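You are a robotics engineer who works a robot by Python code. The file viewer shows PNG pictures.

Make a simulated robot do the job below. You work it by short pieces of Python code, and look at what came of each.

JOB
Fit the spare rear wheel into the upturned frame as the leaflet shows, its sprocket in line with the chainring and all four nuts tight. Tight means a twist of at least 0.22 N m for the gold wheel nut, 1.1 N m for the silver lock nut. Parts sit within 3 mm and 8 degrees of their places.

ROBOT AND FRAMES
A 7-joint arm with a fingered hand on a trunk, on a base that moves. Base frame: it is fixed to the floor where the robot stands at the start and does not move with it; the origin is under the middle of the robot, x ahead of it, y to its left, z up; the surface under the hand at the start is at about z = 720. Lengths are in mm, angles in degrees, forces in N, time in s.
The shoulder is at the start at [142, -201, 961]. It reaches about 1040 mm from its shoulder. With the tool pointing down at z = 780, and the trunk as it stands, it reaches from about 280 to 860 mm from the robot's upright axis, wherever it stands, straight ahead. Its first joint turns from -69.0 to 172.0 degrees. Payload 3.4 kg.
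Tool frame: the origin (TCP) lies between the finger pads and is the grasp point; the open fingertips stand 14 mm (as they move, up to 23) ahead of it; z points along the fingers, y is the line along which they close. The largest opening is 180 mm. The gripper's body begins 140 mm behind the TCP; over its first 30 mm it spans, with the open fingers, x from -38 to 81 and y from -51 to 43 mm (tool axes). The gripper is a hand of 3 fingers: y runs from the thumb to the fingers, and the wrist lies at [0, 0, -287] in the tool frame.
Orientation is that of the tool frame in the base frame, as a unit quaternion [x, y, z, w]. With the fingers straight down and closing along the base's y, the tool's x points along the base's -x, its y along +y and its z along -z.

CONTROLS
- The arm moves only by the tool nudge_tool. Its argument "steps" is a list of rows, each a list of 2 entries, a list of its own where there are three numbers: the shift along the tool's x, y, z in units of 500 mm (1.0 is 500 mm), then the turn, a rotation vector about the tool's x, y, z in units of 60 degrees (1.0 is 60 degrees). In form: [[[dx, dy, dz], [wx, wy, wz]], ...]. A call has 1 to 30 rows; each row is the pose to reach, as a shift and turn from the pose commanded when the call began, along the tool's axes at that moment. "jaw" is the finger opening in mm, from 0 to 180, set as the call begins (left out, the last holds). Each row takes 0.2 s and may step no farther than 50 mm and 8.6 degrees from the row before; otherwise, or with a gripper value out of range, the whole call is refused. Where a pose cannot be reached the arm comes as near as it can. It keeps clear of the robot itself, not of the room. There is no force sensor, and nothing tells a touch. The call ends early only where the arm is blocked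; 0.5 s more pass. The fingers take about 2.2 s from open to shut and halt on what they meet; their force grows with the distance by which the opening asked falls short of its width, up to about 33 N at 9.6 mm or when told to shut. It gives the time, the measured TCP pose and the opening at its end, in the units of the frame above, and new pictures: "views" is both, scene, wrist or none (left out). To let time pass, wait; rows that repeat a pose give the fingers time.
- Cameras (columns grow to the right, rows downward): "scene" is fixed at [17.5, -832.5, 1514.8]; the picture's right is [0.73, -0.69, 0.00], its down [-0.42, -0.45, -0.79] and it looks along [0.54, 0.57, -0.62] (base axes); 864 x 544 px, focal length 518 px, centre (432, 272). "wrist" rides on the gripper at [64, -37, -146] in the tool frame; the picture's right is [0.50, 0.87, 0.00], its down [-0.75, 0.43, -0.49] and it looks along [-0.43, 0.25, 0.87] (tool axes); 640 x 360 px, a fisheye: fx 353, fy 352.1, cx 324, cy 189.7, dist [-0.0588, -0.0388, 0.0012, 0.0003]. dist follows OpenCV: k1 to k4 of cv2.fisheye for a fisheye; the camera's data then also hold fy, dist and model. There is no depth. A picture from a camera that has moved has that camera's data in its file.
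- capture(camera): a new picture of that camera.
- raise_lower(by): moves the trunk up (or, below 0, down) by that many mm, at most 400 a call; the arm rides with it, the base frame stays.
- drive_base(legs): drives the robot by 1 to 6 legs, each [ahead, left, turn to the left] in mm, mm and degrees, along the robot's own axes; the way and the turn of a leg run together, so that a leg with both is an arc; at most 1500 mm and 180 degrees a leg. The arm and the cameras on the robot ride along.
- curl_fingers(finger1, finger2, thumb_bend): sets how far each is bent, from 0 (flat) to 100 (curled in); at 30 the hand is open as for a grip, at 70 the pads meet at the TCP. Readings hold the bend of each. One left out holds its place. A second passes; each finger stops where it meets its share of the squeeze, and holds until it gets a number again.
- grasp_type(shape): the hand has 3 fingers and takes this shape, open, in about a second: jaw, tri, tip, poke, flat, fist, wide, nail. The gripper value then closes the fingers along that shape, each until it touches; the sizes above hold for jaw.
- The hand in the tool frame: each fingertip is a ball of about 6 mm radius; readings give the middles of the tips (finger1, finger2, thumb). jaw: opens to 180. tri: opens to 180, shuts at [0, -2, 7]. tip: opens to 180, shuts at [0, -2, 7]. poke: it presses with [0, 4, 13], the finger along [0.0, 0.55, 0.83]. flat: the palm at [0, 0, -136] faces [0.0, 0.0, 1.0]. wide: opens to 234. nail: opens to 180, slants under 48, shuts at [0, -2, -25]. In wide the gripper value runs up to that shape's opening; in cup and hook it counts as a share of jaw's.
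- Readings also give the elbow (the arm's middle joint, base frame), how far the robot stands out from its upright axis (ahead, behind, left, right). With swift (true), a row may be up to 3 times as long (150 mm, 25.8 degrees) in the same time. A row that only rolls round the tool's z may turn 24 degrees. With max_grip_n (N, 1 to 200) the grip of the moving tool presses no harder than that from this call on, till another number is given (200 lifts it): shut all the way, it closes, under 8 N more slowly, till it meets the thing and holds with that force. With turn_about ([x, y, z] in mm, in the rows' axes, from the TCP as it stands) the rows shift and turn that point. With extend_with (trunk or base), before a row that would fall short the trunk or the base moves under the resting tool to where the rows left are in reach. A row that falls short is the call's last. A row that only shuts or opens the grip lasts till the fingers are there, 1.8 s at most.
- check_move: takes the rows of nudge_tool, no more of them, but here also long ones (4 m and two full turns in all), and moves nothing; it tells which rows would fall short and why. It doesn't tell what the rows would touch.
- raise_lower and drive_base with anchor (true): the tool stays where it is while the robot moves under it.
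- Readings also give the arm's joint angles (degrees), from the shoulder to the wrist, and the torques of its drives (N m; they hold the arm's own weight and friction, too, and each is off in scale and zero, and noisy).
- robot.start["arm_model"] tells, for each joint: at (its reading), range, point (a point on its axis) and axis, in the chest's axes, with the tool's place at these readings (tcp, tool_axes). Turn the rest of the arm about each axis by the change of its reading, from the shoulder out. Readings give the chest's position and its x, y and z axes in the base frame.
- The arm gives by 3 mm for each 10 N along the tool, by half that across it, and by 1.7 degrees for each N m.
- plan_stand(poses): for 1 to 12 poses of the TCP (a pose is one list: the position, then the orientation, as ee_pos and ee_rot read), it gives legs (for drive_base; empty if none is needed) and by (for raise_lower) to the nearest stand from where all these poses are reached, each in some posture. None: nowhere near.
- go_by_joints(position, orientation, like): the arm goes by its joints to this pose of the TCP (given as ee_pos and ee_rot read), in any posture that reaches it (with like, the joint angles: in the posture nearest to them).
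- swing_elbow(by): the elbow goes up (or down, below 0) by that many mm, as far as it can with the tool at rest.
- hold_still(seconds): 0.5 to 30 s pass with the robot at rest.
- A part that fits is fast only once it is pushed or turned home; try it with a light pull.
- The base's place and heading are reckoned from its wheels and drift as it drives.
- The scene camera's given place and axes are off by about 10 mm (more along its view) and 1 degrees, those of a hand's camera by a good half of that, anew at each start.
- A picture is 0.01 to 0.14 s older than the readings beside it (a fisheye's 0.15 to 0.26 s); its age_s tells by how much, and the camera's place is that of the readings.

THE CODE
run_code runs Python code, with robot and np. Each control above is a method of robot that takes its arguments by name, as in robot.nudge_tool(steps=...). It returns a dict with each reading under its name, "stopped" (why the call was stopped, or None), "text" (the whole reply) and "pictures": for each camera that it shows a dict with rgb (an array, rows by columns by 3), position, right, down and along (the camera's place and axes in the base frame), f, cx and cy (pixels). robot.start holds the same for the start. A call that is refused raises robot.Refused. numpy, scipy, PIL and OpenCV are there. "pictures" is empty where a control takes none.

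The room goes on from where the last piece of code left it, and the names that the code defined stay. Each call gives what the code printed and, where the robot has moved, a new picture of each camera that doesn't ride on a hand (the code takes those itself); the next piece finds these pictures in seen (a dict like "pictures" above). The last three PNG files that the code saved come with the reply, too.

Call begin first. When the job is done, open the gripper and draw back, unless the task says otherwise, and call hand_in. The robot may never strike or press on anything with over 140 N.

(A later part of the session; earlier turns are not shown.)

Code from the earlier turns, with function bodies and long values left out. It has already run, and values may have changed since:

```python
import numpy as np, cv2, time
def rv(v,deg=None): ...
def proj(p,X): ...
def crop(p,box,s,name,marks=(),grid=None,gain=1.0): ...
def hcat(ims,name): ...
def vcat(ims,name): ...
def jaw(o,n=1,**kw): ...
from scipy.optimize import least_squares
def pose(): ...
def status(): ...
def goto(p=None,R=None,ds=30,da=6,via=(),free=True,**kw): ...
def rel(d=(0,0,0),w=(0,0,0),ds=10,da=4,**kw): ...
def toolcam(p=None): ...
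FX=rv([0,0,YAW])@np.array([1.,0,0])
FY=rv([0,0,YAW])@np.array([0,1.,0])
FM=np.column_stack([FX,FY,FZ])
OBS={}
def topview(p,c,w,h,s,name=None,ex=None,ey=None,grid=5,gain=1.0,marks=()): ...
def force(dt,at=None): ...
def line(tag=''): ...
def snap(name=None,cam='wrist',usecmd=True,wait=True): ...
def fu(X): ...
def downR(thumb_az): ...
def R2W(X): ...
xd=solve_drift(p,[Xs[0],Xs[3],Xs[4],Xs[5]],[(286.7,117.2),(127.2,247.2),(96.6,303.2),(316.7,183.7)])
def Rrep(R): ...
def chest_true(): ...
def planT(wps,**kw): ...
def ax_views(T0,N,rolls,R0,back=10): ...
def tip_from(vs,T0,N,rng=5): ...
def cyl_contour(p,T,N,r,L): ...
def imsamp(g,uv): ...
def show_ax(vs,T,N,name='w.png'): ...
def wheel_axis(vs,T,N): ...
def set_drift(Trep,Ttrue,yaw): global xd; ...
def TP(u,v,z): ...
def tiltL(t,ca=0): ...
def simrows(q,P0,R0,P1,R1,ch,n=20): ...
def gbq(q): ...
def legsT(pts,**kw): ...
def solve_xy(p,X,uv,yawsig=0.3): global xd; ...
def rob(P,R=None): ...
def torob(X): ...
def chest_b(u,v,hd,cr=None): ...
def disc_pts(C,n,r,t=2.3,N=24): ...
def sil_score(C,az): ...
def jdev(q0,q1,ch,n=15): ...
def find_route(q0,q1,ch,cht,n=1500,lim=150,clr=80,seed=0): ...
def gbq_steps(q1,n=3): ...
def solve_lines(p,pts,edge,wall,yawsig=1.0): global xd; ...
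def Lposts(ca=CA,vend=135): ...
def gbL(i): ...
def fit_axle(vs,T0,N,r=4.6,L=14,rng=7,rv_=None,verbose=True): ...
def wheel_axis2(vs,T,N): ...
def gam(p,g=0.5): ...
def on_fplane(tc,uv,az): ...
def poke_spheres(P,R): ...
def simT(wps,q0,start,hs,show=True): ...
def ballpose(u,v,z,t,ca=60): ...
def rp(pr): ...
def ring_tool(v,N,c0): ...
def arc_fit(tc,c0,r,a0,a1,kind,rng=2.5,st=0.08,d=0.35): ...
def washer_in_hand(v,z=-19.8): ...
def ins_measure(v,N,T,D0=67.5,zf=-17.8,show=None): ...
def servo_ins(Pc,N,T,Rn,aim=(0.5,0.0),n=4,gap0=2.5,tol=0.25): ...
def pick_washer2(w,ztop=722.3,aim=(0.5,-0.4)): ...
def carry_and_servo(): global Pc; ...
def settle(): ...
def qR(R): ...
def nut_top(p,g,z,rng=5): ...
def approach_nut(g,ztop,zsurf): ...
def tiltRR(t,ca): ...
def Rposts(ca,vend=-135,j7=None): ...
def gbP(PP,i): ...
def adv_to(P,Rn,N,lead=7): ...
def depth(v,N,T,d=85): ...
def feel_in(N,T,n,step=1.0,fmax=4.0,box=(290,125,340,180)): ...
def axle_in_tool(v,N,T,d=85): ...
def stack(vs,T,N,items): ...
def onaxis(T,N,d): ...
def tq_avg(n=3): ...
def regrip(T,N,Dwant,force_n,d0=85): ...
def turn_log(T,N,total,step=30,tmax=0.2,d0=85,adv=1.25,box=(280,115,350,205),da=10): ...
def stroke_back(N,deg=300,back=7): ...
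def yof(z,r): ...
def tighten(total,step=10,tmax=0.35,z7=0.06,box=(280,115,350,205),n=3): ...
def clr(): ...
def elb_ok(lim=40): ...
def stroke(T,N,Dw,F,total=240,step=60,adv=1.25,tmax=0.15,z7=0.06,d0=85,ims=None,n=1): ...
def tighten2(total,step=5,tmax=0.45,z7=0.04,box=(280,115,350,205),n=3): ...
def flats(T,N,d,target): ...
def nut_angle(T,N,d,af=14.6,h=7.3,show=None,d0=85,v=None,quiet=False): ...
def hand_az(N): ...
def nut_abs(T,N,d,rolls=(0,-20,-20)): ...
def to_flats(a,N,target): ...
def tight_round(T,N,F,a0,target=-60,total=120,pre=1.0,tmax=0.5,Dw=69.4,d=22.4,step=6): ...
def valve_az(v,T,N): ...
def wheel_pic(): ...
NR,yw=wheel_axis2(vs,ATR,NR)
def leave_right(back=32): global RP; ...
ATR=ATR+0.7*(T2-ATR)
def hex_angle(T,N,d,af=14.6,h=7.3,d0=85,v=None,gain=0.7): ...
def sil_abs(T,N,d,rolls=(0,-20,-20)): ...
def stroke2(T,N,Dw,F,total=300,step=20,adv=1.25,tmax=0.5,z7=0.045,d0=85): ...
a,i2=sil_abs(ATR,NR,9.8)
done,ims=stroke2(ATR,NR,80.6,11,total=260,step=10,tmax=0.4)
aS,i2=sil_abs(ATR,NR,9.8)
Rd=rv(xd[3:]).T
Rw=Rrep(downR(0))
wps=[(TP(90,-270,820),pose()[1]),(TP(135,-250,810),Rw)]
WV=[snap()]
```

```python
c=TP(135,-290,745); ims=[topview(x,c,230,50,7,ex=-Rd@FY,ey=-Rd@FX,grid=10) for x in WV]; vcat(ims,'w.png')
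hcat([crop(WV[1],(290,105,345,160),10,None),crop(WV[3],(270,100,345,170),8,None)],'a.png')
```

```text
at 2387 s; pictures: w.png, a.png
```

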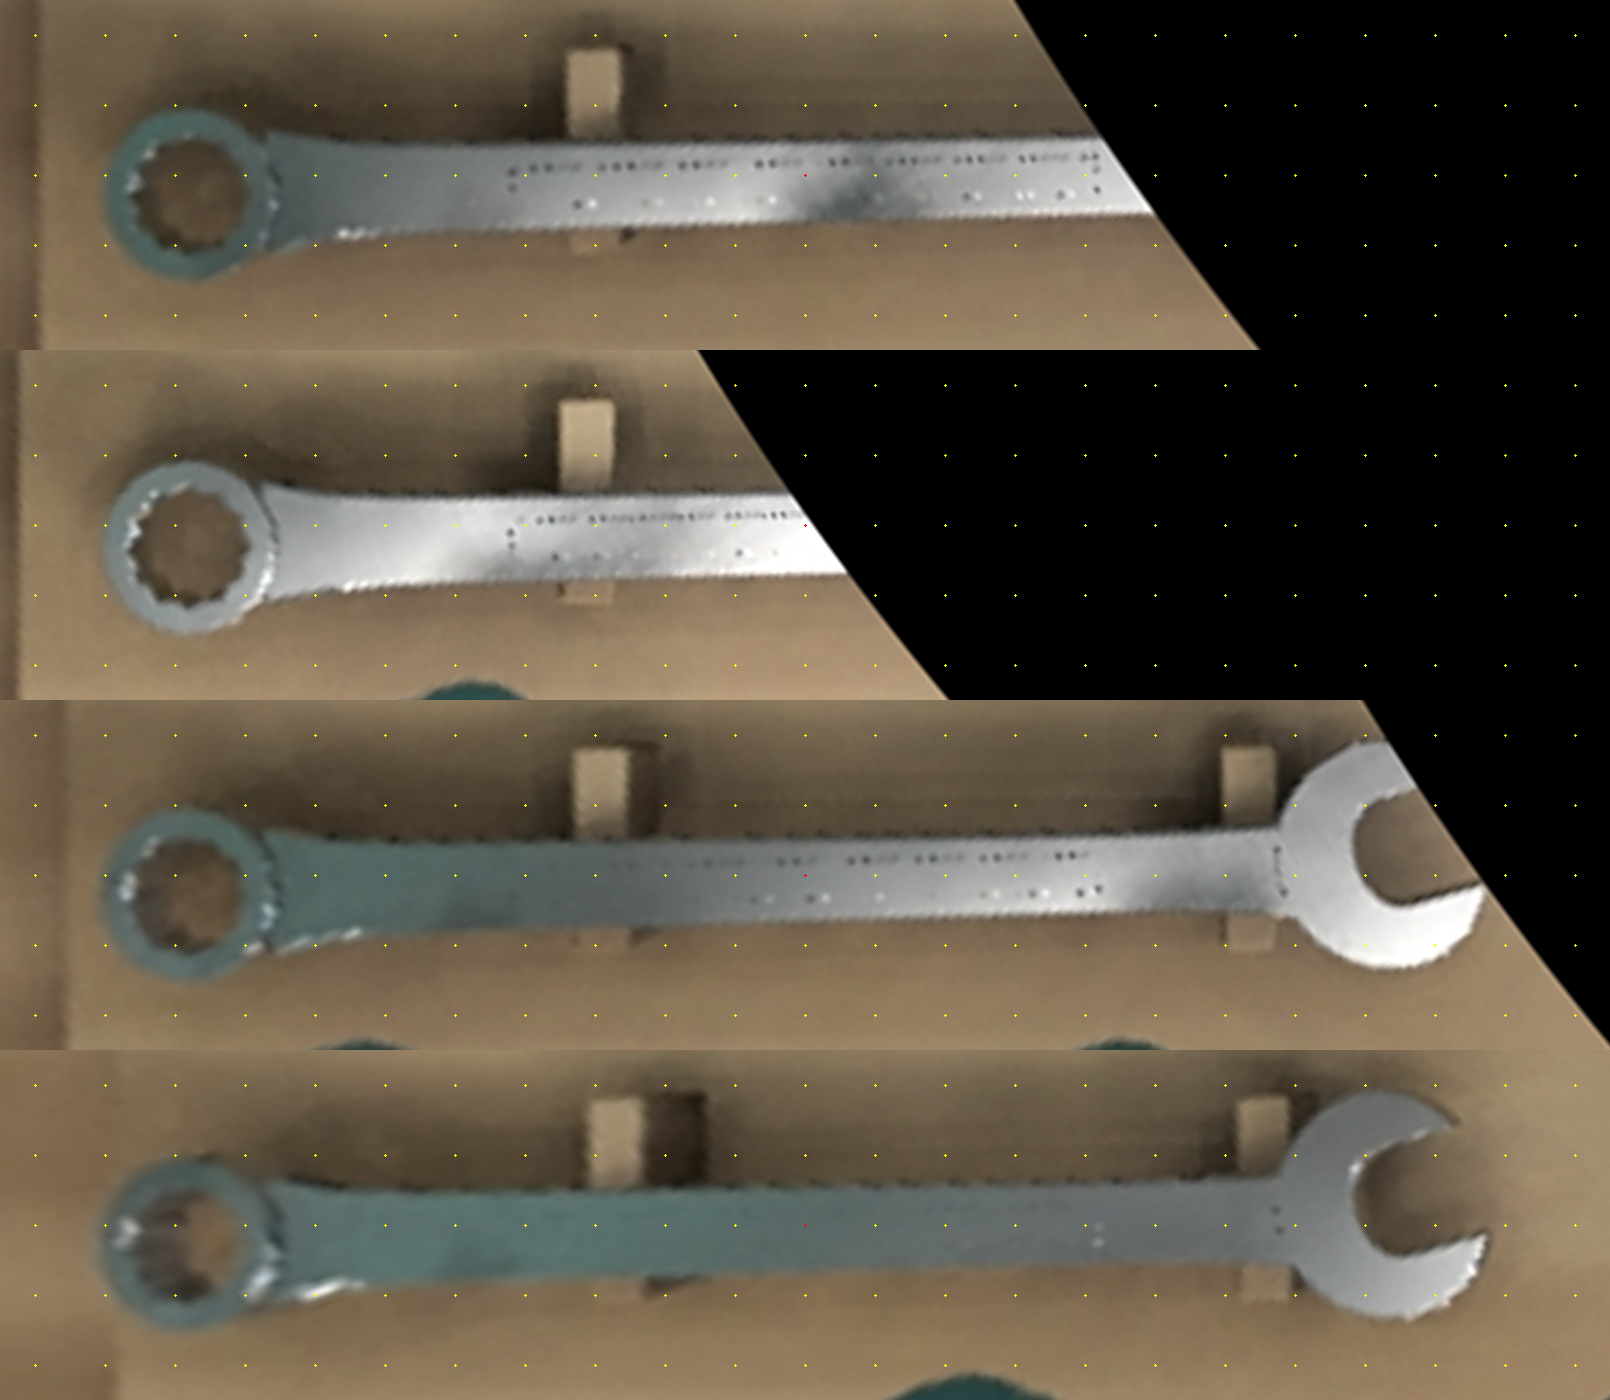

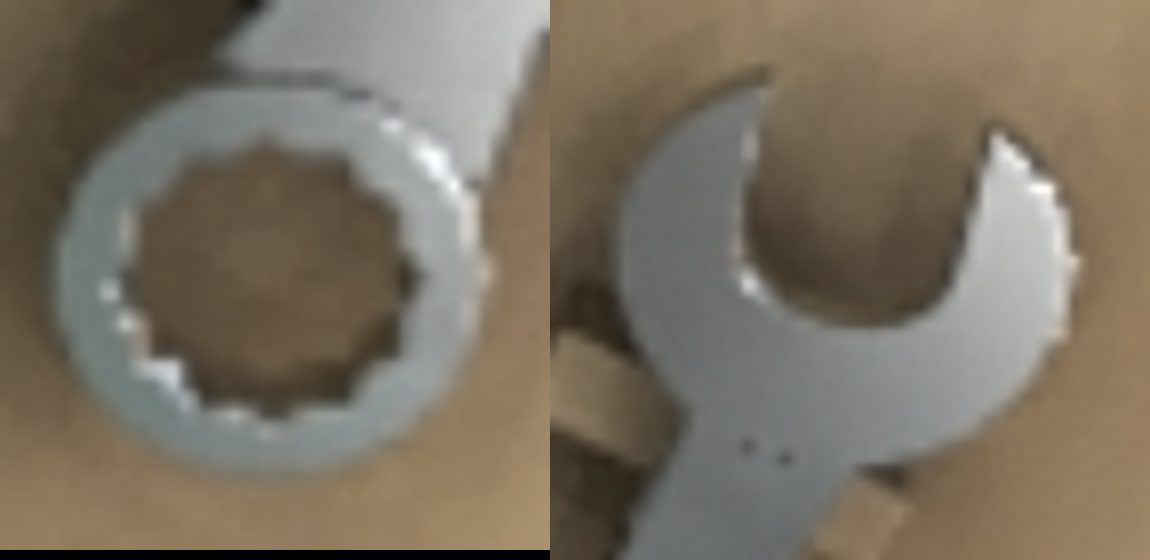

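```python
jaw(44); Rw=Rrep(downR(1.2)); goto(TP(130,-294,790),Rw,ds=20); goto(TP(130,-294,765),Rw,ds=8); p=snap(); a=topview(p,TP(134,-274,744.5),190,50,7,ex=-Rd@FY,ey=-Rd@FX,grid=10)
goto(TP(130,-294,749.2),Rw,ds=4,free=False); p=snap(); line(); WPICK=(pose()[0].copy(),pose()[1].copy())
def toolview(p,z=4.8,c=(-30,0),w=170,h=50,s=7,grid=10,gain=1.0):
    return topview(toolcam(p),np.array([c[0],c[1],z]),w,h,s,ex=[1,0,0],ey=[0,1,0],grid=grid,gain=gain)
vcat([a,toolview(p),crop(p,(0,0,640,360),1.5,None)],'w.png')
```

```text
cmd [ 521.67 -522.64  748.69] dev [-0.37  0.44  0.41] tq [ 1.91 25.   -0.73 -7.48  0.81 -0.06  0.08] tips [ 24.4  14.4   6.7 -23.6  14.5   7.   -0.2 -28.6   6.9] o 43.9
at 2393 s; pictures: scene, w.png
```

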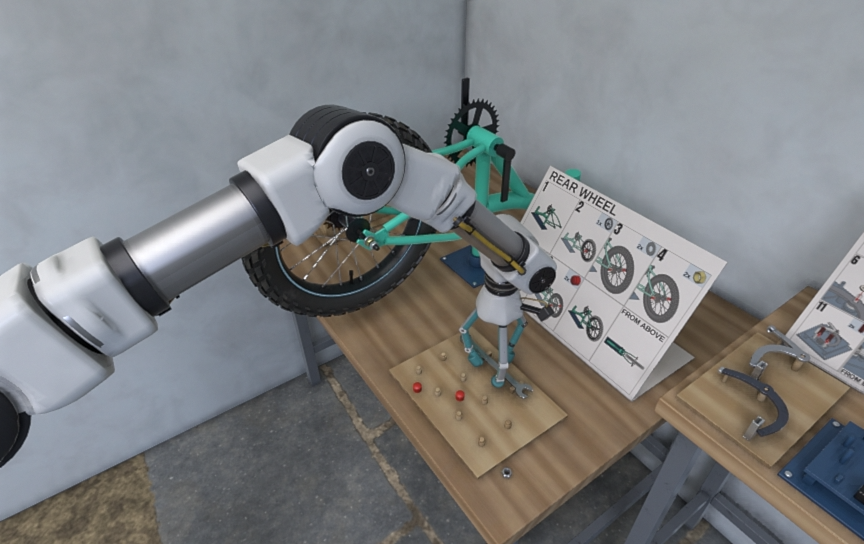

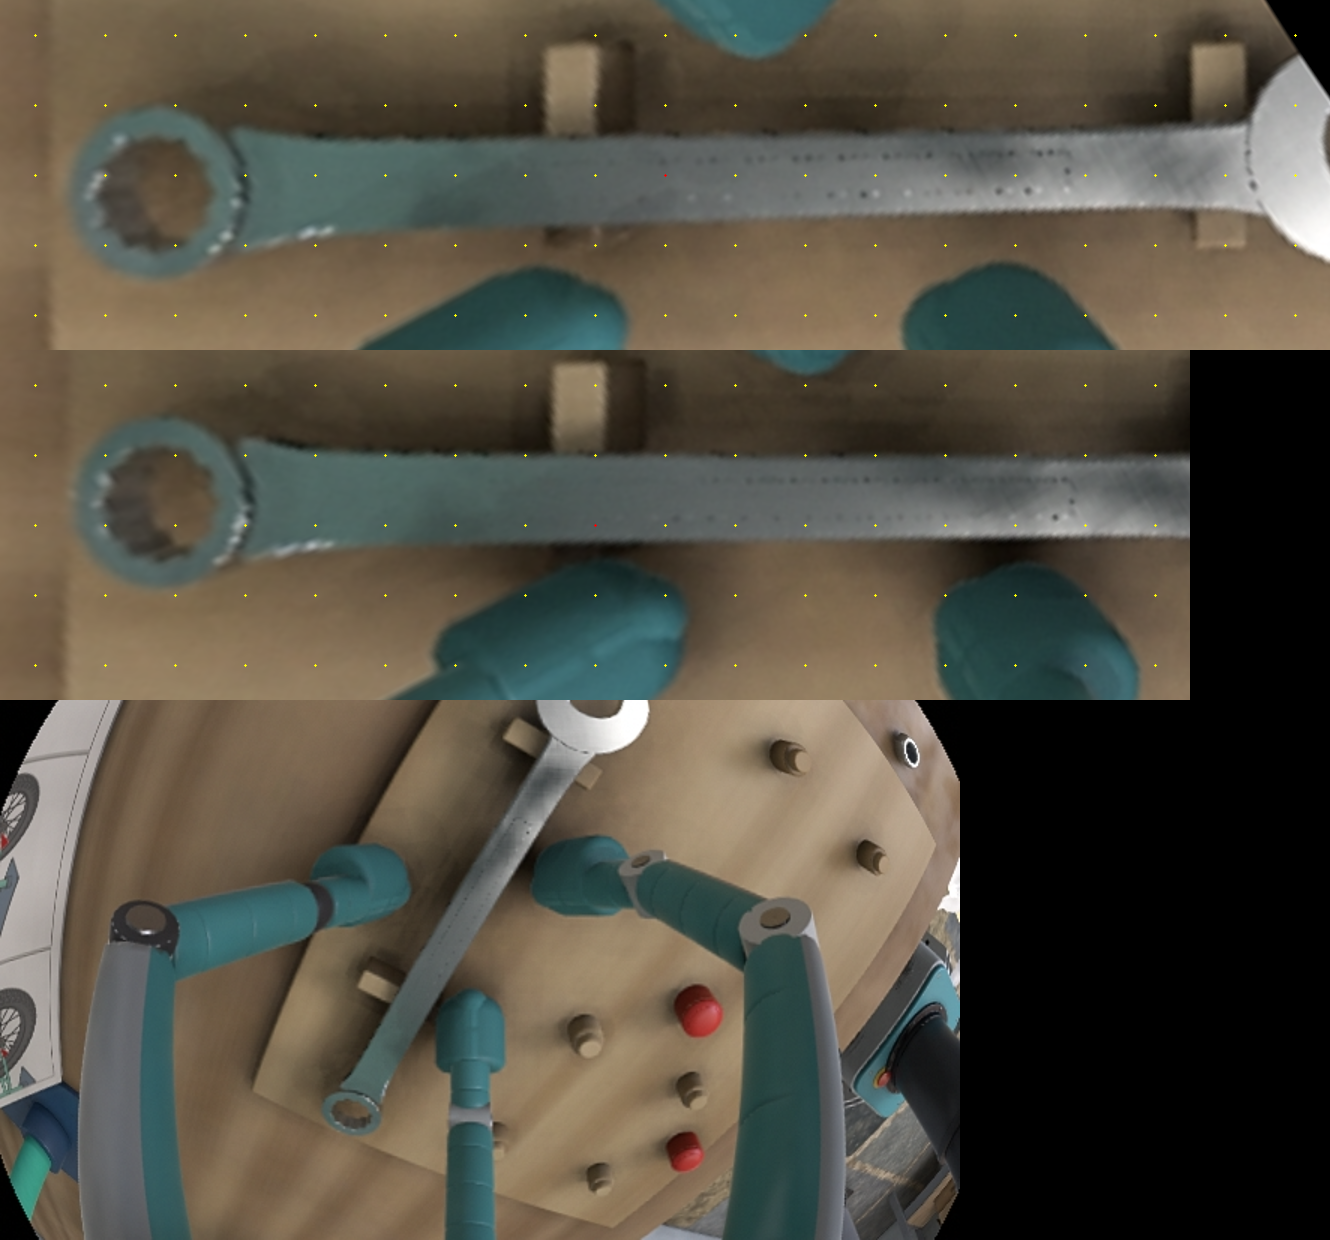

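```python
PW0=p; t0=tq_avg(2); jaw(0,1,max_grip_n=8); p=snap(); line(); print(force(tq_avg(2)-t0))
vcat([toolview(PW0),toolview(p),crop(p,(200,40,440,300),3,None)],'w.png')
```

```text
cmd [ 521.67 -522.64  748.69] dev [-0.37  0.44  0.01] tq [ 1.66 25.12 -0.81 -7.7   0.87 -0.11  0.08] tips [  7.1   5.8   4.6  -3.    6.3   5.6  -1.  -14.2   7. ] o 13.7
[-0.21 -0.25  0.11]
at 2396 s; pictures: scene, w.png
```

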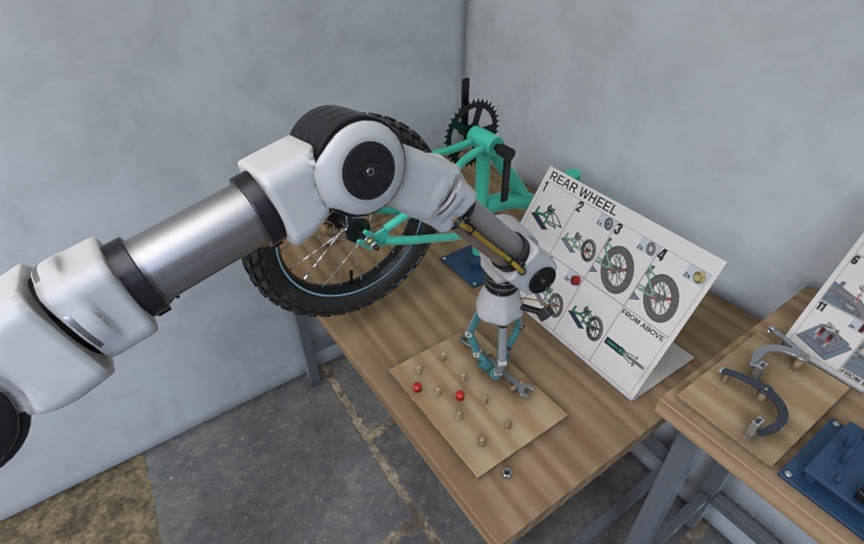

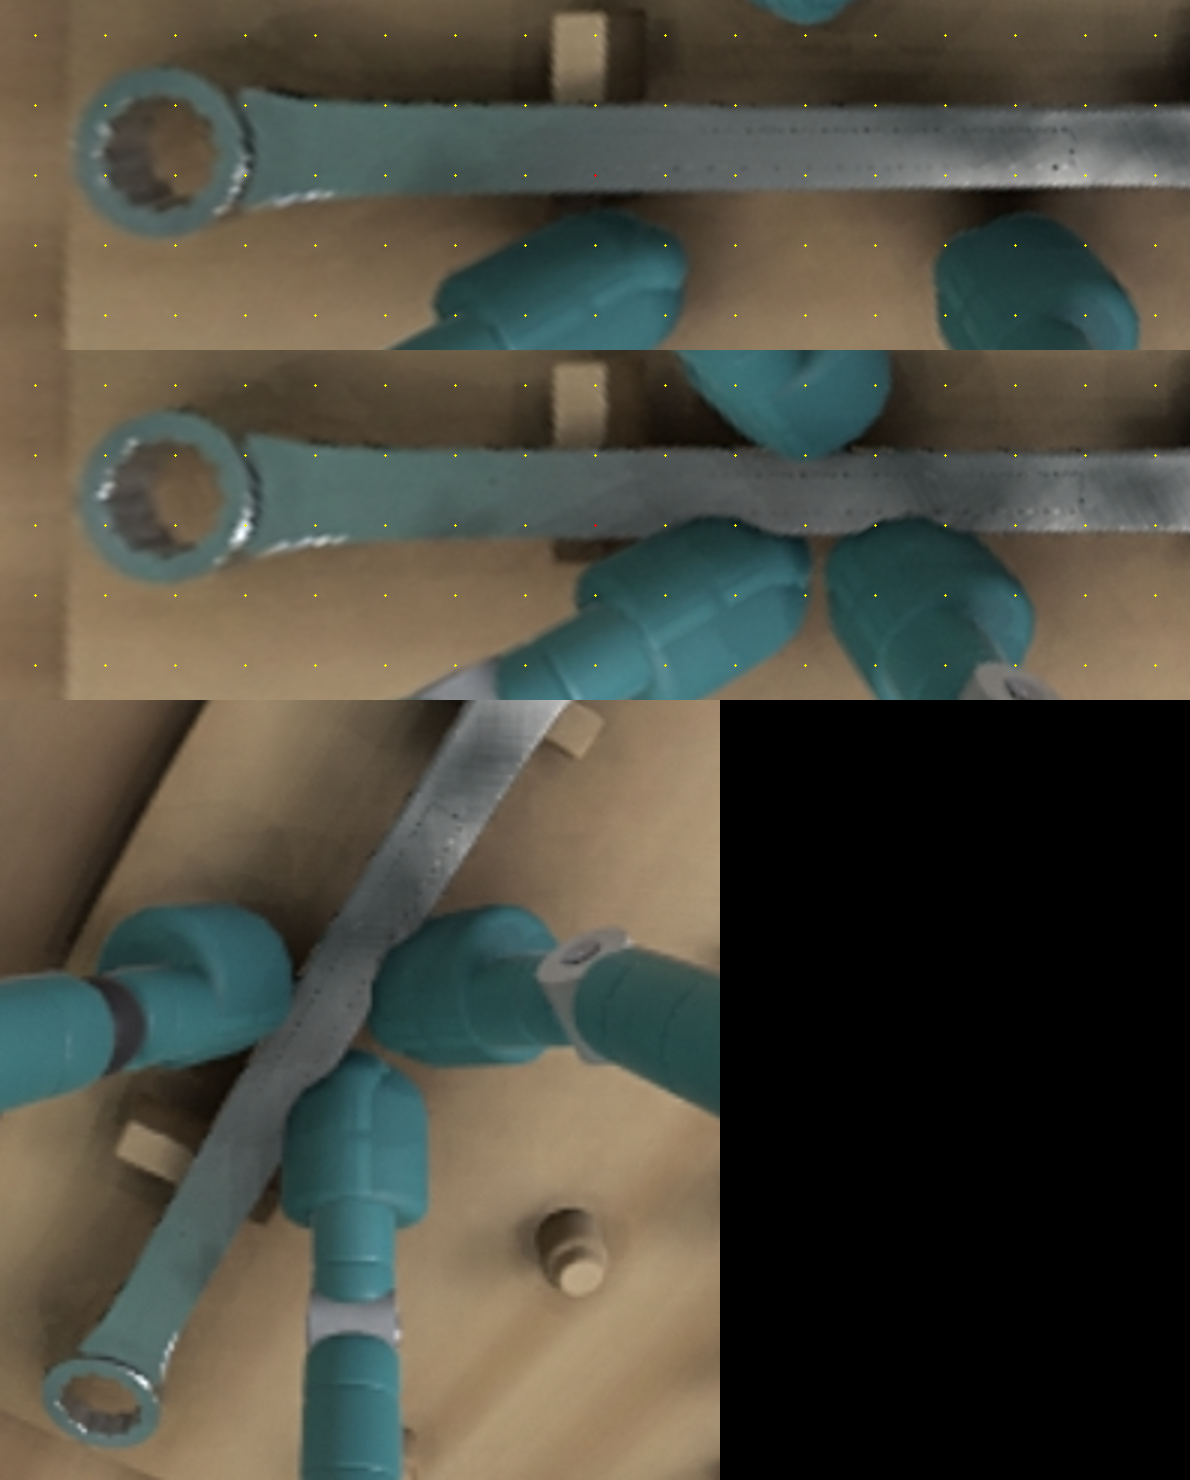

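```python
PW1=p; jaw(0,1,max_grip_n=16); p2=snap(); line(); rel([0,0,5],ds=2); p3=snap(); line()
sc2=robot.capture(camera='scene')['pictures']['scene']
vcat([toolview(p2),toolview(p3),hcat([crop(p3,(200,40,440,300),2.5,None),crop(sc2,(440,310,560,420),5,None)],None)],'w.png')
```

```text
cmd [ 521.67 -522.64  748.69] dev [-0.27  0.54  0.11] tq [ 1.93 25.55 -0.7  -7.66  0.81 -0.07  0.08] tips [  5.4   4.4   4.8  -3.1   4.2   6.    0.3 -14.9   7.5] o 12.9
 cmd [ 521.67 -522.64  753.69] dev [-0.27 -0.66 -0.29] tq [ 1.5  25.45 -0.66 -7.86  0.8  -0.03  0.08] tips [  6.7   3.9   5.4  -2.8   3.3   5.8  -0.6 -15.9   7.2] o 13.2
at 2399 s; pictures: scene, w.png
```

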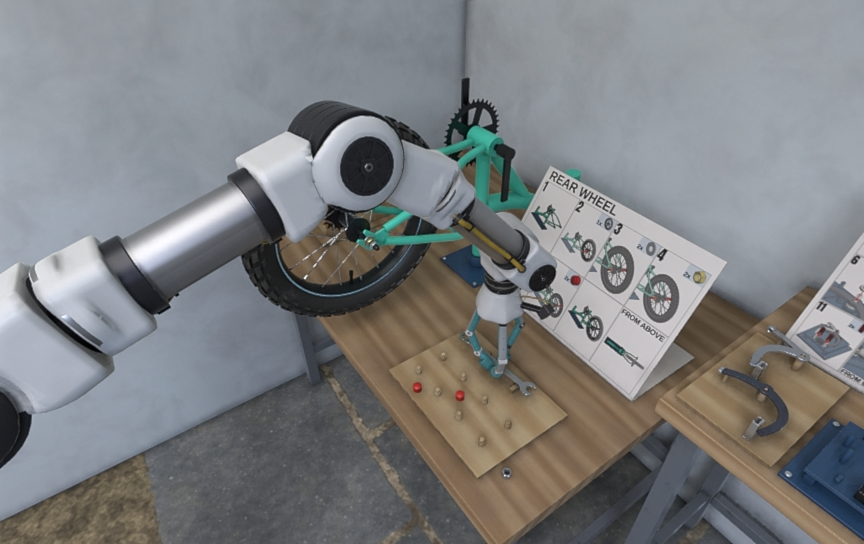

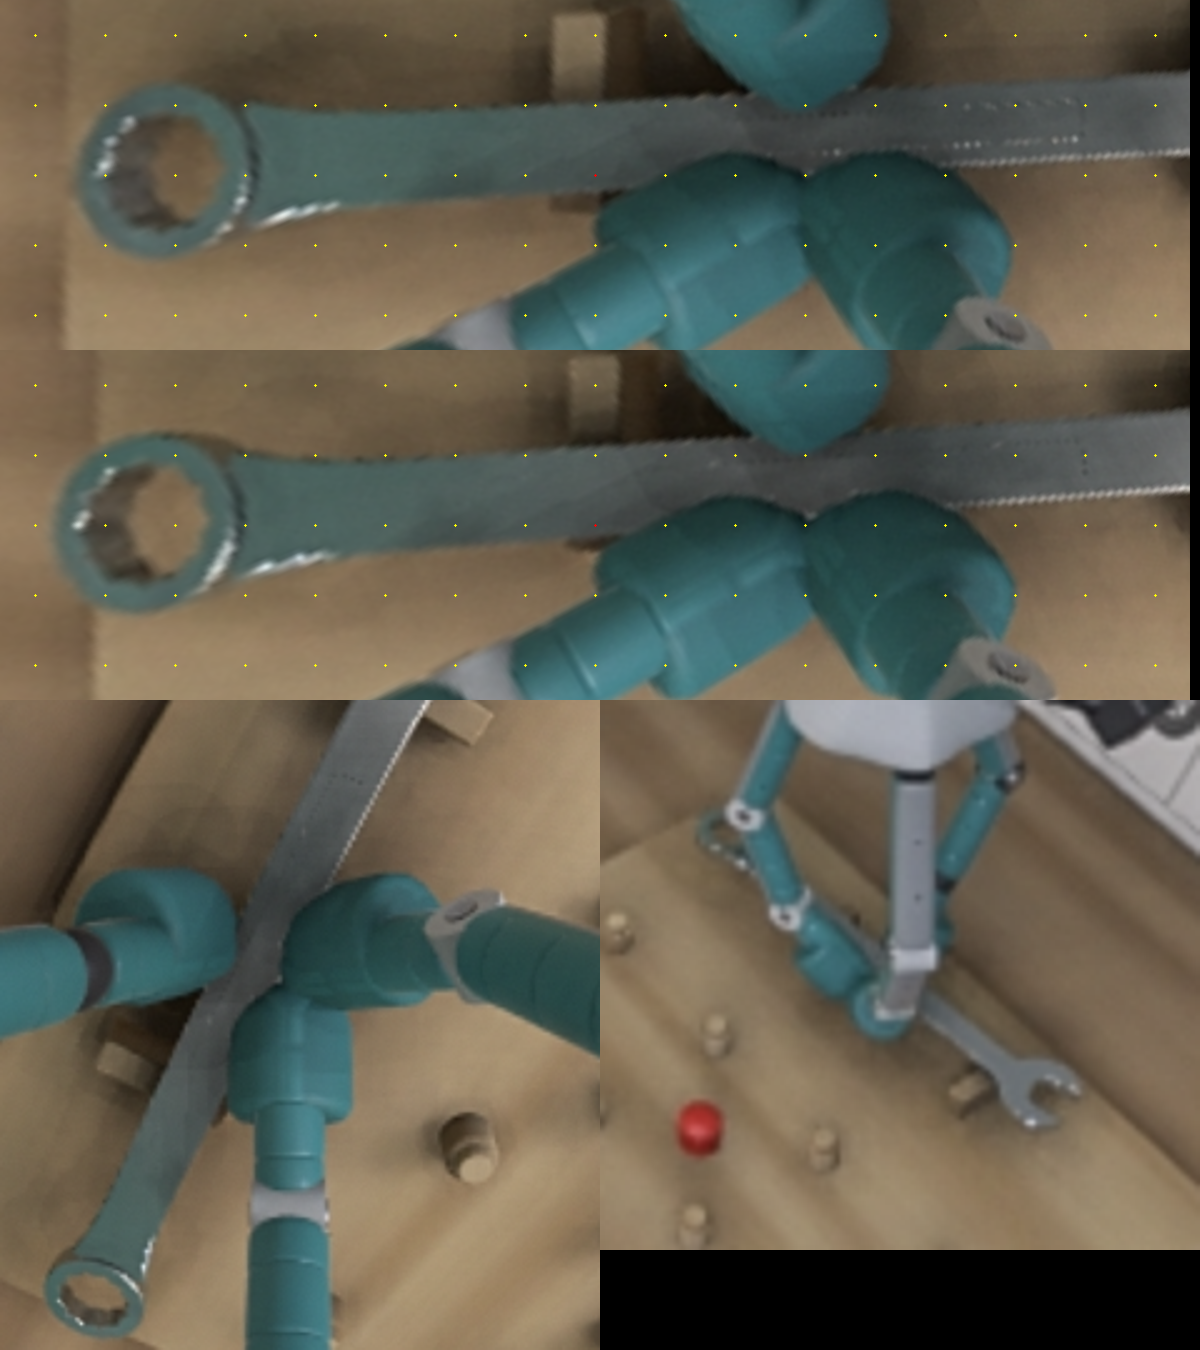

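```python
rel([0,0,-5],ds=2); jaw(0,1,max_grip_n=5); jaw(24); jaw(40); p=snap(); line(); rel([0,0,14],ds=5); p2=snap()
vcat([toolview(p),topview(p2,TP(134,-274,744.5),190,50,7,ex=-Rd@FY,ey=-Rd@FX,grid=10)],'w.png')
```

```text
cmd [ 521.67 -522.64  748.69] dev [-0.87  0.64  0.51] tq [ 1.51 25.   -1.   -7.01  0.79 -0.06  0.03] tips [ 22.2  12.9   8.  -21.7  12.6   7.9   0.2 -27.2   8.6] o 38.1
at 2405 s; pictures: scene, w.png
```

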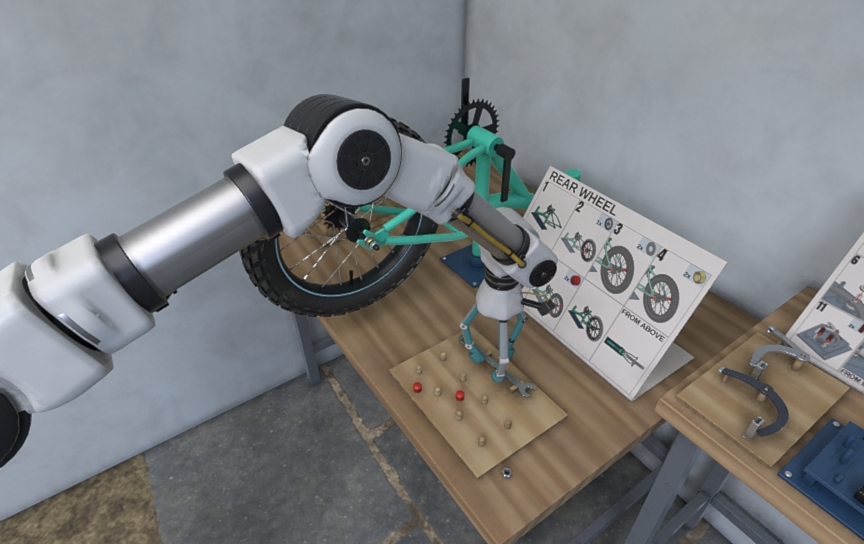

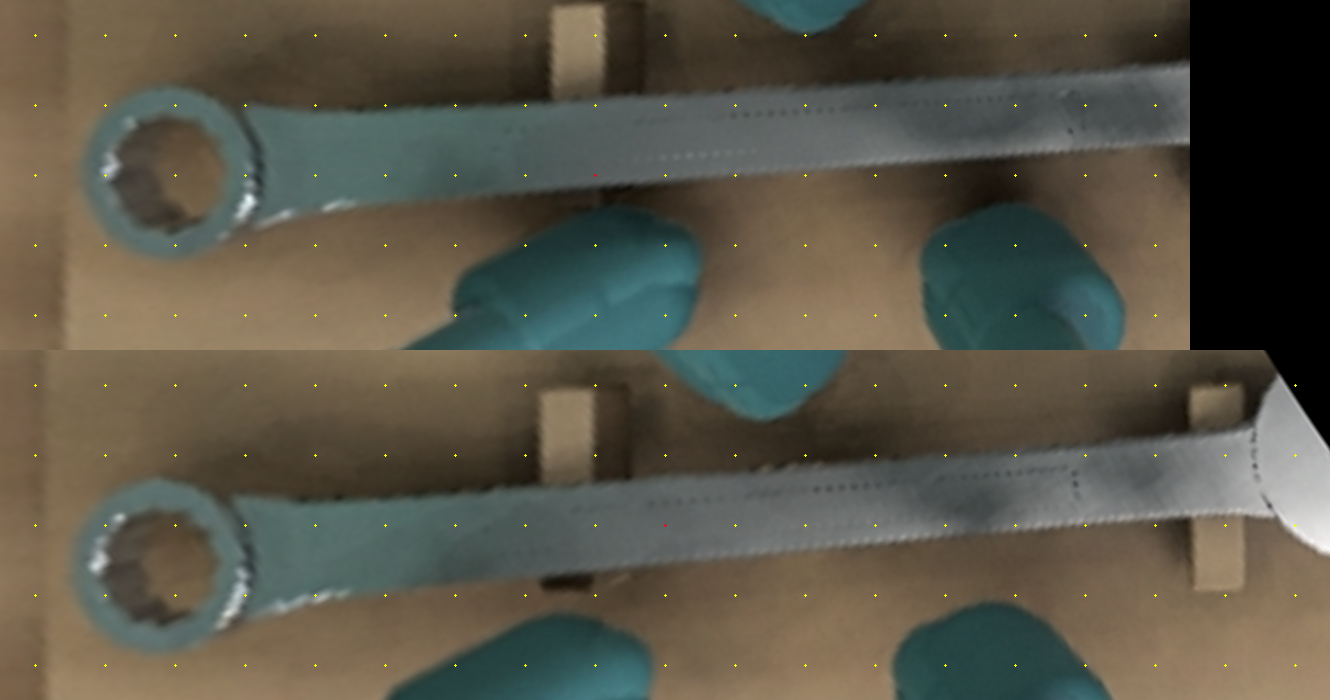

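```python
Rw=Rrep(downR(5.1)); goto(TP(132.2,-299.8,762),Rw,ds=6,free=False); goto(TP(132.2,-299.8,744.4),Rw,ds=3,free=False); PW0=snap(); line(); t0=tq_avg(2)
jaw(0,1,max_grip_n=8); p1=snap(); line(); jaw(0,1,max_grip_n=16); p2=snap(); line(); print(force(tq_avg(2)-t0)); rel([0,0,5],ds=2); p3=snap(); line()
vcat([toolview(x,z=0.0) for x in (PW0,p1,p2,p3)],'w.png')
```

```text
cmd [ 522.52 -528.78  743.89] dev [-0.02  0.18  0.41] tq [ 2.21 25.14 -0.5  -7.01  0.84 -0.08  0.07] tips [ 22.2  12.9   8.  -21.7  12.6   7.9   0.2 -27.2   8.6] o 38.1
 cmd [ 522.52 -528.78  743.89] dev [1.68 1.18 1.71] tq [ 1.5  26.05 -0.72 -7.59  0.86 -0.14  0.13] tips [ 3.8  0.3  5.9 -4.1 -0.5  5.4 -0.6 -9.4  4.6] o 6.7
 cmd [ 522.52 -528.78  743.89] dev [1.78 1.18 1.81] tq [ 1.45 25.48 -0.43 -7.67  0.89 -0.07  0.07] tips [ 4.   0.4  6.6 -3.5 -1.   5.5 -0.3 -4.7  4.3] o 4.4
[-0.01  0.04 -0.68]
 cmd [ 522.52 -528.78  748.89] dev [-0.32 -1.12 -0.09] tq [ 1.29 25.83 -0.94 -7.86  0.94 -0.05  0.08] tips [ 3.   1.   7.4 -4.2 -0.6  7.2  0.3 -5.1  3.8] o 2.6
at 2414 s; pictures: scene, w.png
```

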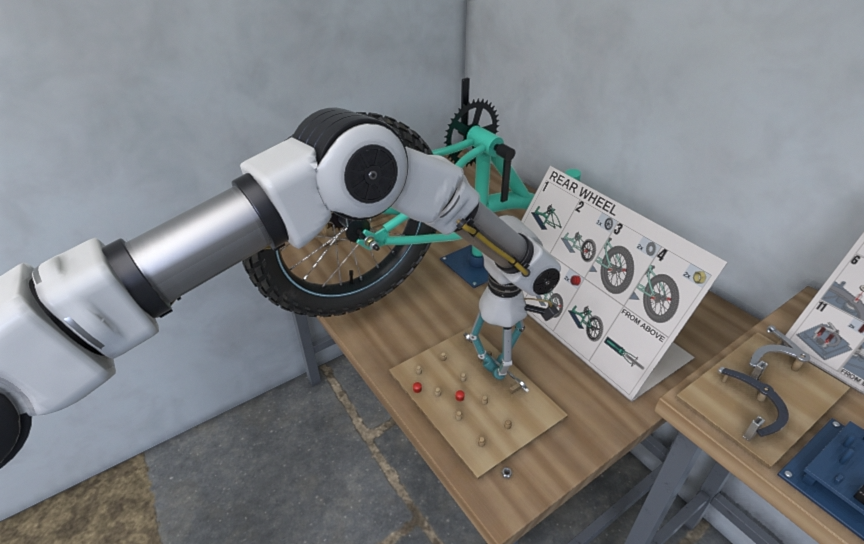

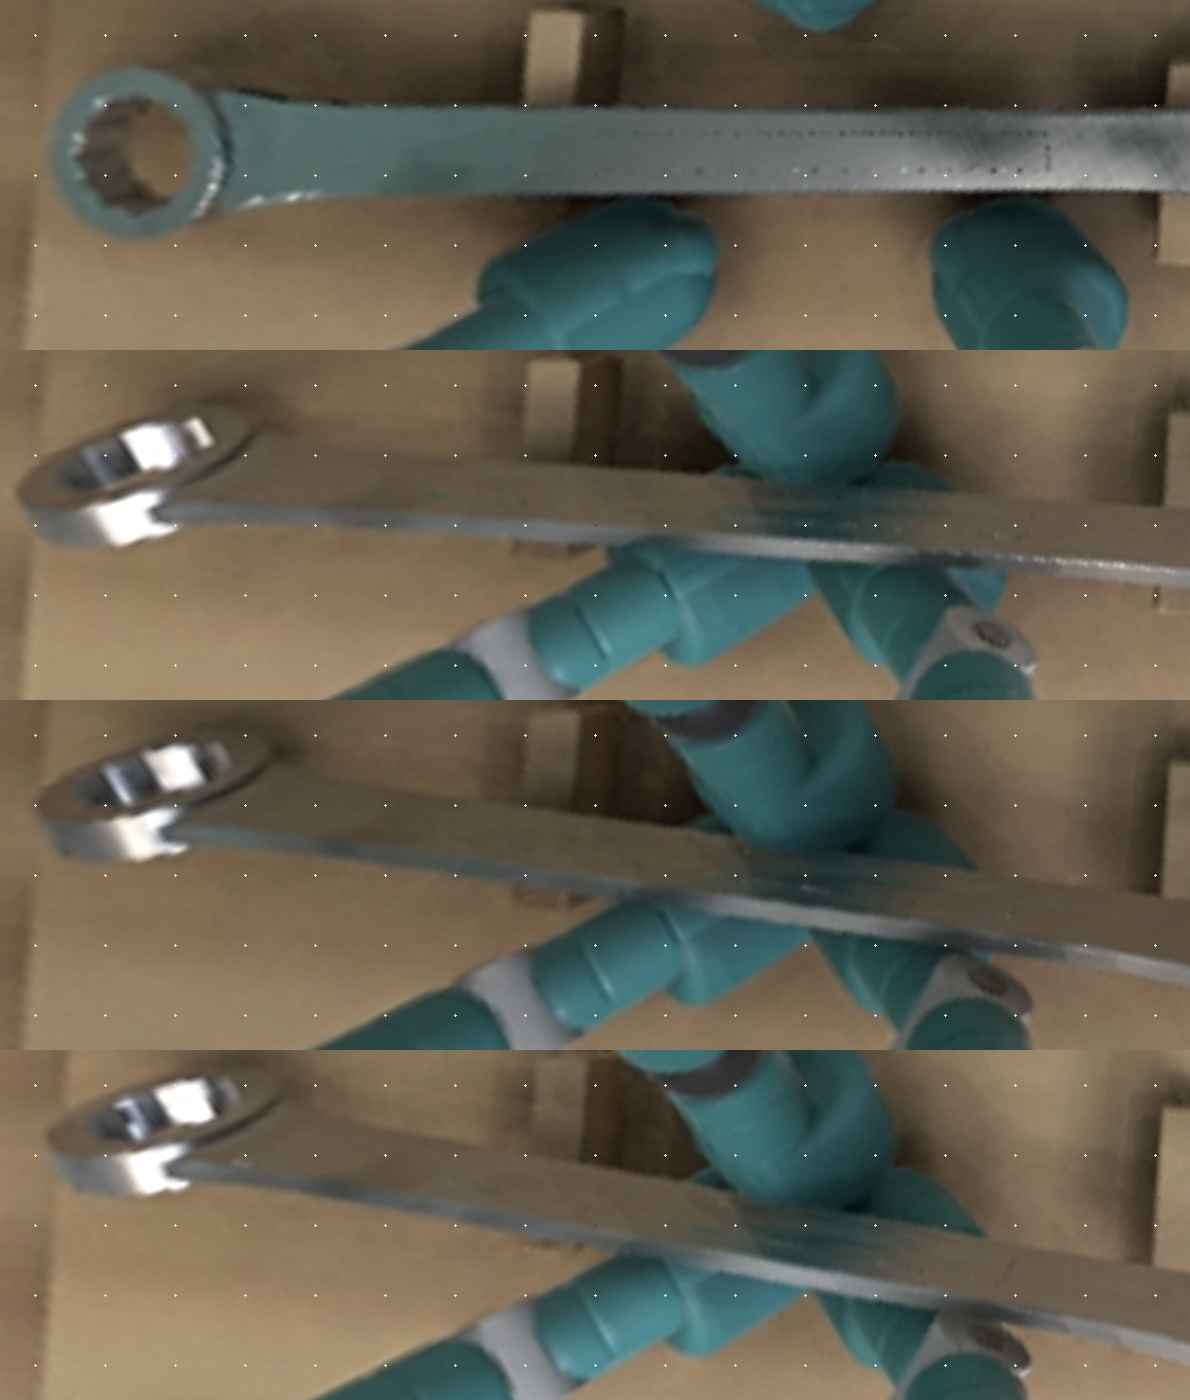

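```python
rel([0,0,-6.3],ds=2); ims=[]
for o in (8,12,16,21,28,40):
    jaw(o,1,max_grip_n=5); ims.append(toolview(snap(),z=0.0,s=4,w=200,c=(-15,0)))
line(); vcat([hcat(ims[i:i+2],None) for i in (0,2,4)],'w.png')
```

```text
cmd [ 522.52 -528.78  742.59] dev [-0.32 -0.12 -0.19] tq [ 1.36 25.2  -0.52 -7.24  0.76 -0.08  0.06] tips [ 22.7  12.9   7.  -21.9  13.3   6.8   0.7 -25.6   6.9] o 39.4
at 2423 s; pictures: scene, w.png
```

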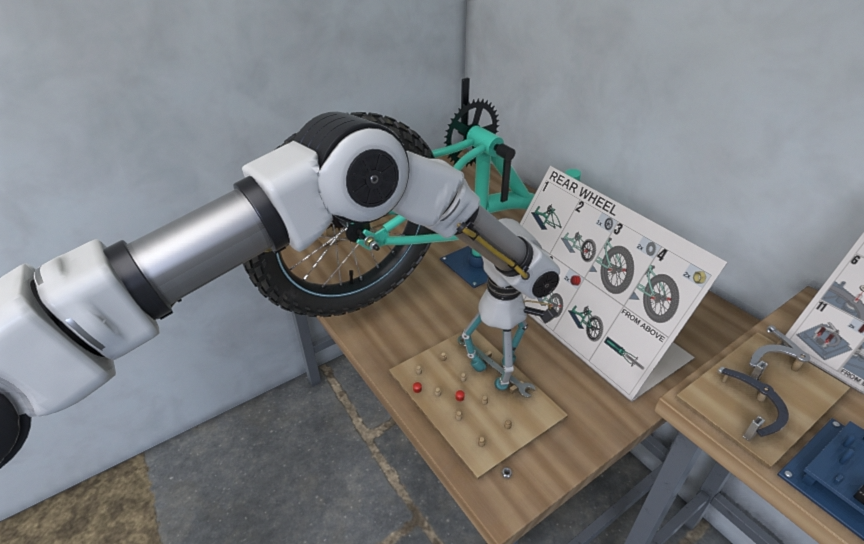

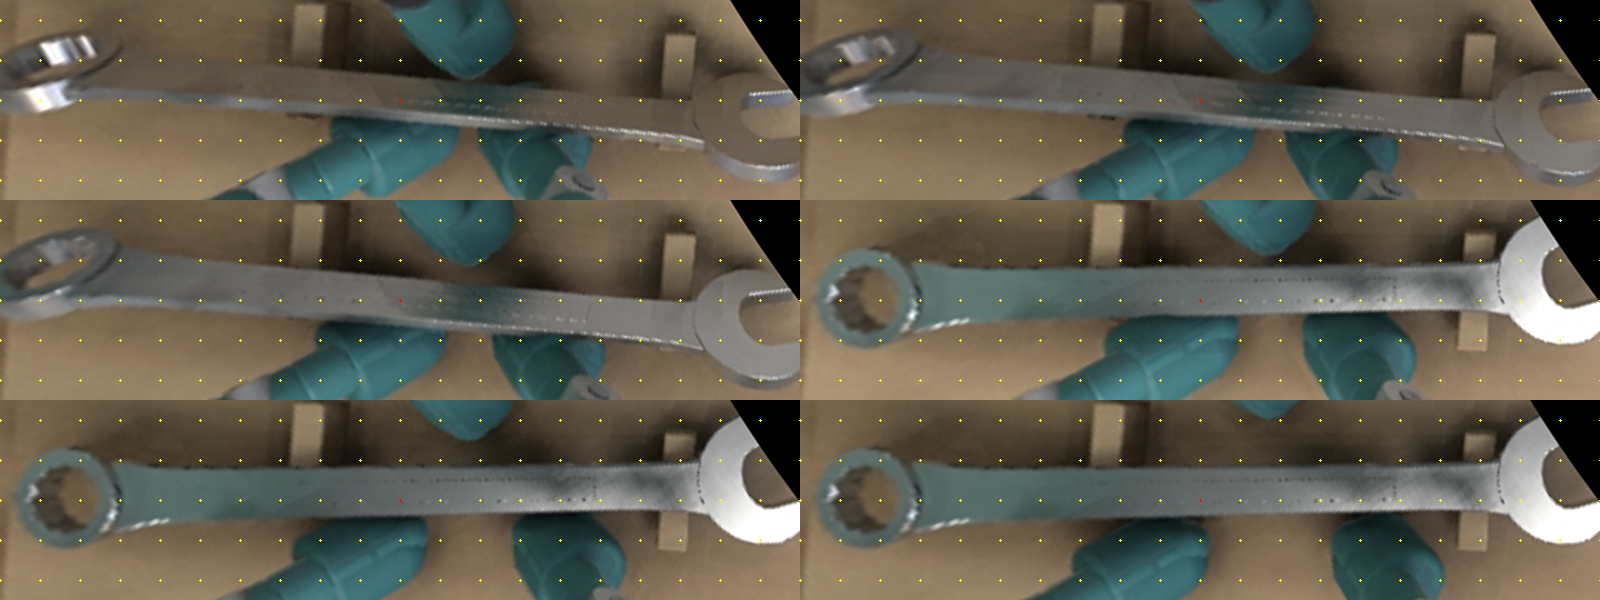

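```python
rel([0,0,19],ds=5); p=snap()
def wr_model(part='all'):
    P=[];Nn=[]
    for a in np.radians(np.arange(50,311,8)): P.append([12.2*np.cos(a),12.2*np.sin(a),0.3]); Nn.append([np.cos(a),np.sin(a),0])
    if part=='ring': return np.array(P),np.array(Nn)
    for x in list(np.arange(28,62,3.))+list(np.arange(126,150,3.)):
        w=6.45-0.55*(x-30)/110
        for s in (-1,1): P.append([x,s*w,1.4]); Nn.append([0,s,0])
    for a in np.radians(list(np.arange(75,146,8))+list(np.arange(215,272,8))): P.append([170.7+16.1*np.cos(a),16.1*np.sin(a),0.9]); Nn.append([np.cos(a),np.sin(a),0])
    return np.array(P),np.array(Nn)
def wr_pose(x): return np.array(x[:3]),rv([0,0,x[5]])@rv([0,x[4],0])@rv([x[3],0,0])
def wr_fit(v,x0,sig=(3,3,3,8,3,3),part='all',rngs=(4,2.5,1.5),anchor=None,verbose=True):
    tc=toolcam(v); g=cv2.GaussianBlur(v['rgb'].astype(np.float32),(0,0),0.6); g=np.dstack([g.mean(2)*0.6,(g[...,0]-g[...,2])*1.5,(g[...,0]-g[...,1])*1.5])
    M,Nn=wr_model(part); x=np.array(x0,float); x0=x.copy()
    def pix(x): c,R=wr_pose(x); return proj(tc,M@R.T+c)
    for rg in rngs:
        c,R=wr_pose(x); uv=pix(x); tg=proj(tc,(M+np.cross([0,0,1],Nn)*0.5)@R.T+c)-uv; n=np.c_[tg[:,1],-tg[:,0]]; n/=np.linalg.norm(n,axis=1)[:,None]
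        ok=(uv[:,0]>6)&(uv[:,0]<633)&(uv[:,1]>6)&(uv[:,1]<353); S=np.arange(-rg,rg+.01,0.2)
        G=np.array([np.linalg.norm(imsamp(g,uv+n*(s+0.7))-imsamp(g,uv+n*(s-0.7)),axis=1)*np.exp(-0.5*(s/(rg*1.1))**2) for s in S]); tgt=uv+n*S[G.argmax(0)][:,None]; w=np.minimum(G.max(0)/20,1)*ok
        def res(x):
            r=[((pix(x)-tgt)*n).sum(1)*w/0.35,(x-x0)/np.array(sig)]
            if anchor is not None: c,R=wr_pose(x); r.append((c+R@anchor[0]-anchor[1])/np.array(anchor[2]))
            return np.concatenate(r)
        x=least_squares(res,x,loss='soft_l1').x
    c,R=wr_pose(x); e=np.abs(((pix(x)-tgt)*n).sum(1))[ok]
    if verbose: print('wrench ring',np.round(x[:3],2),'roll,pitch,yaw',np.round(x[3:],1),'res',round(np.median(e),2),'at x=0:',np.round(c+R@[-c[0]/R[0,0],0,3.5],2),'L',round(-c[0]/R[0,0],1))
    return x,pix(x)
Pt=p['R'].T@(TP(131,-201.5,745.2)-p['P']); print(Pt)
x,uv=wr_fit(p,[-98.5,-0.5,Pt[2],0,0,-0.9]); crop(p,(200,0,440,300),3.5,'w.png',marks=list(uv)); print(fu(R2W(p['P']+p['R']@x[:3]))+[0,0,969.6])
```

```text
[-97.94  -6.96  16.89]
wrench ring [-96.45  -0.01  17.65] roll,pitch,yaw [ 0.6 -3.9 -0.4] res 0.11 at x=0: [-0.24 -0.76 27.67] L 96.7
[ 124.2  -203.58  744.44]
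at 2424 s; pictures: scene, w.png
```

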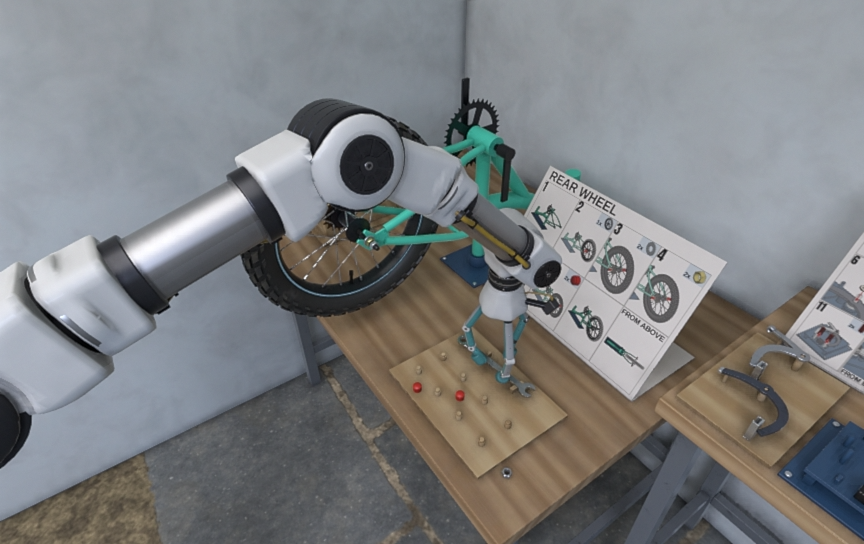

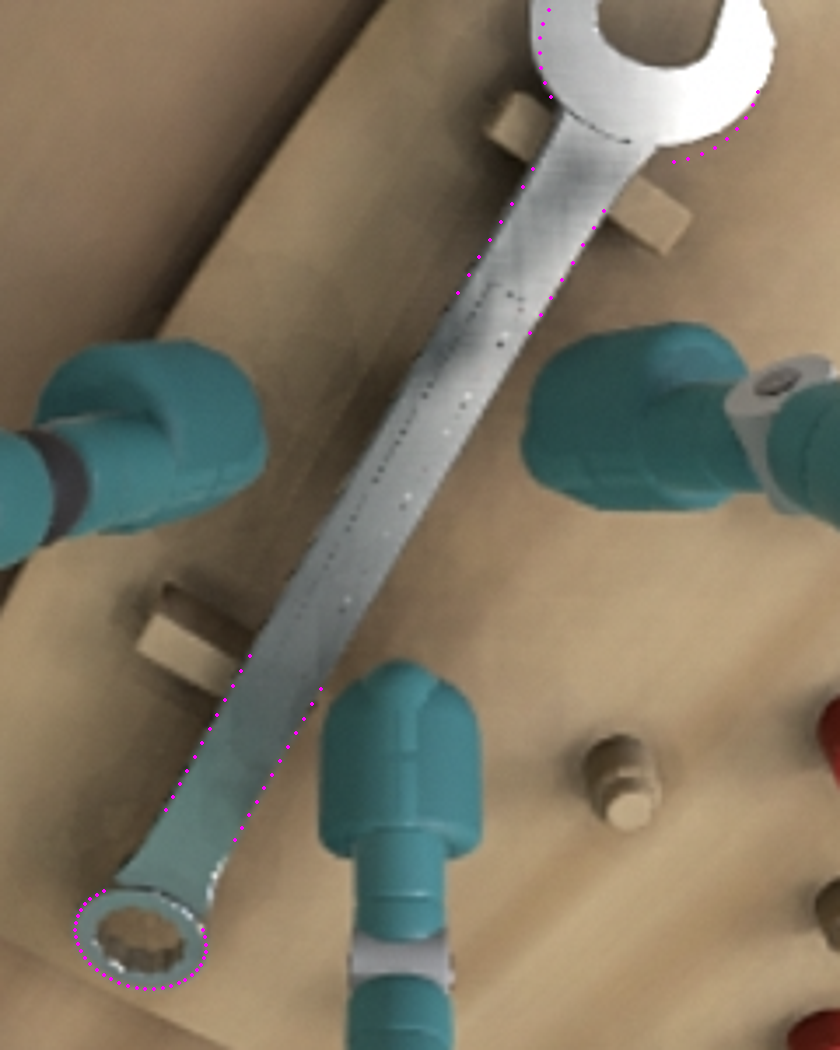

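```python
M0,N0=wr_model(); Mr,Nr=wr_model('ring'); WM=[M0.copy(),N0.copy()]
def wr_model(part='all'):
    return (WM[0][:len(Mr)],WM[1][:len(Mr)]) if part=='ring' else (WM[0],WM[1])
WM[0][M0[:,0]>152,0]+=1.5
x,uv=wr_fit(p,[-96,-0.5,17.1,0,0,-0.4],sig=(3,3,.01,.01,.01,2))
tc=toolcam(p); c,R=wr_pose(x); g=cv2.GaussianBlur(p['rgb'].astype(np.float32),(0,0),0.6); g=np.dstack([g.mean(2)*0.6,(g[...,0]-g[...,2])*1.5,(g[...,0]-g[...,1])*1.5])
S=np.arange(-1.6,1.61,0.1); M=WM[0]; G=np.array([np.linalg.norm(imsamp(g,proj(tc,(M+N0*(s+.35))@R.T+c))-imsamp(g,proj(tc,(M+N0*(s-.35))@R.T+c)),axis=1) for s in S]); off=S[G.argmax(0)]; print(np.round(off,1))
uv=proj(tc,M@R.T+c); vis=(uv[:,1]>6); WM=[(M+N0*off[:,None]*vis[:,None]*(np.arange(len(M))>=len(Mr))[:,None]),N0]
x,uv=wr_fit(p,[-96,-0.5,17.1,0,0,-0.4]); crop(p,(200,0,440,300),3,'w.png',marks=list(uv)); XW=x
for q_,x0 in ((PW1,[-91.5,-4,4.4,0,0,0]),(WV[2],[-98,-4,55,0,0,-1])): wr_fit(q_,x0)
```

```text
wrench ring [-96.41   0.02  17.1 ] roll,pitch,yaw [ 0.  -0.  -1.3] res 0.15 at x=0: [-0.   -2.23 20.6 ] L 96.4
[ 0.2  0.3  0.2  0.2 -0.1 -0.2 -0.2  0.  -0.3 -0.2  0.1 -0.2 -0.3 -0.4 -0.1  0.1  0.2  0.2  0.1 -0.2  0.  -0.1  0.2  0.3 -0.1  0.3  0.3  0.   0.5  0.1  0.1
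  0.1  0.1  0.3  0.5  0.1  0.1  0.  -0.1  0.  -0.1 -0.1 -0.1  0.  -0.1  0.   0.  -0.1  0.2  0.   0.  -0.3  0.  -0.2  0.2 -0.2  0.1 -0.9  0.  -1.3  0.1 -1.3
  0.2 -1.3  0.2 -1.2  0.2 -1.1  0.3 -1.   0.4 -0.9  0.6 -0.6 -0.8 -0.9 -1.  -0.9 -0.9 -1.  -0.9 -0.9  0.7  0.7  0.8  0.8  0.9  1.4  1.6  0.8]
wrench ring [-96.38  -0.03  17.07] roll,pitch,yaw [ 0.3  0.1 -1.3] res 0.09 at x=0: [ 0.   -2.27 20.45] L 96.4
wrench ring [-90.98  -3.98   4.04] roll,pitch,yaw [-1.3  0.2 -0.6] res 0.12 at x=0: [ 0.01 -4.82  7.18] L 91.0
wrench ring [-95.29  -0.32  53.43] roll,pitch,yaw [-26.2  -1.6  -2.8] res 0.51 at x=0: [-0.01 -3.5  59.23] L 95.4
at 2424 s; pictures: w.png
```

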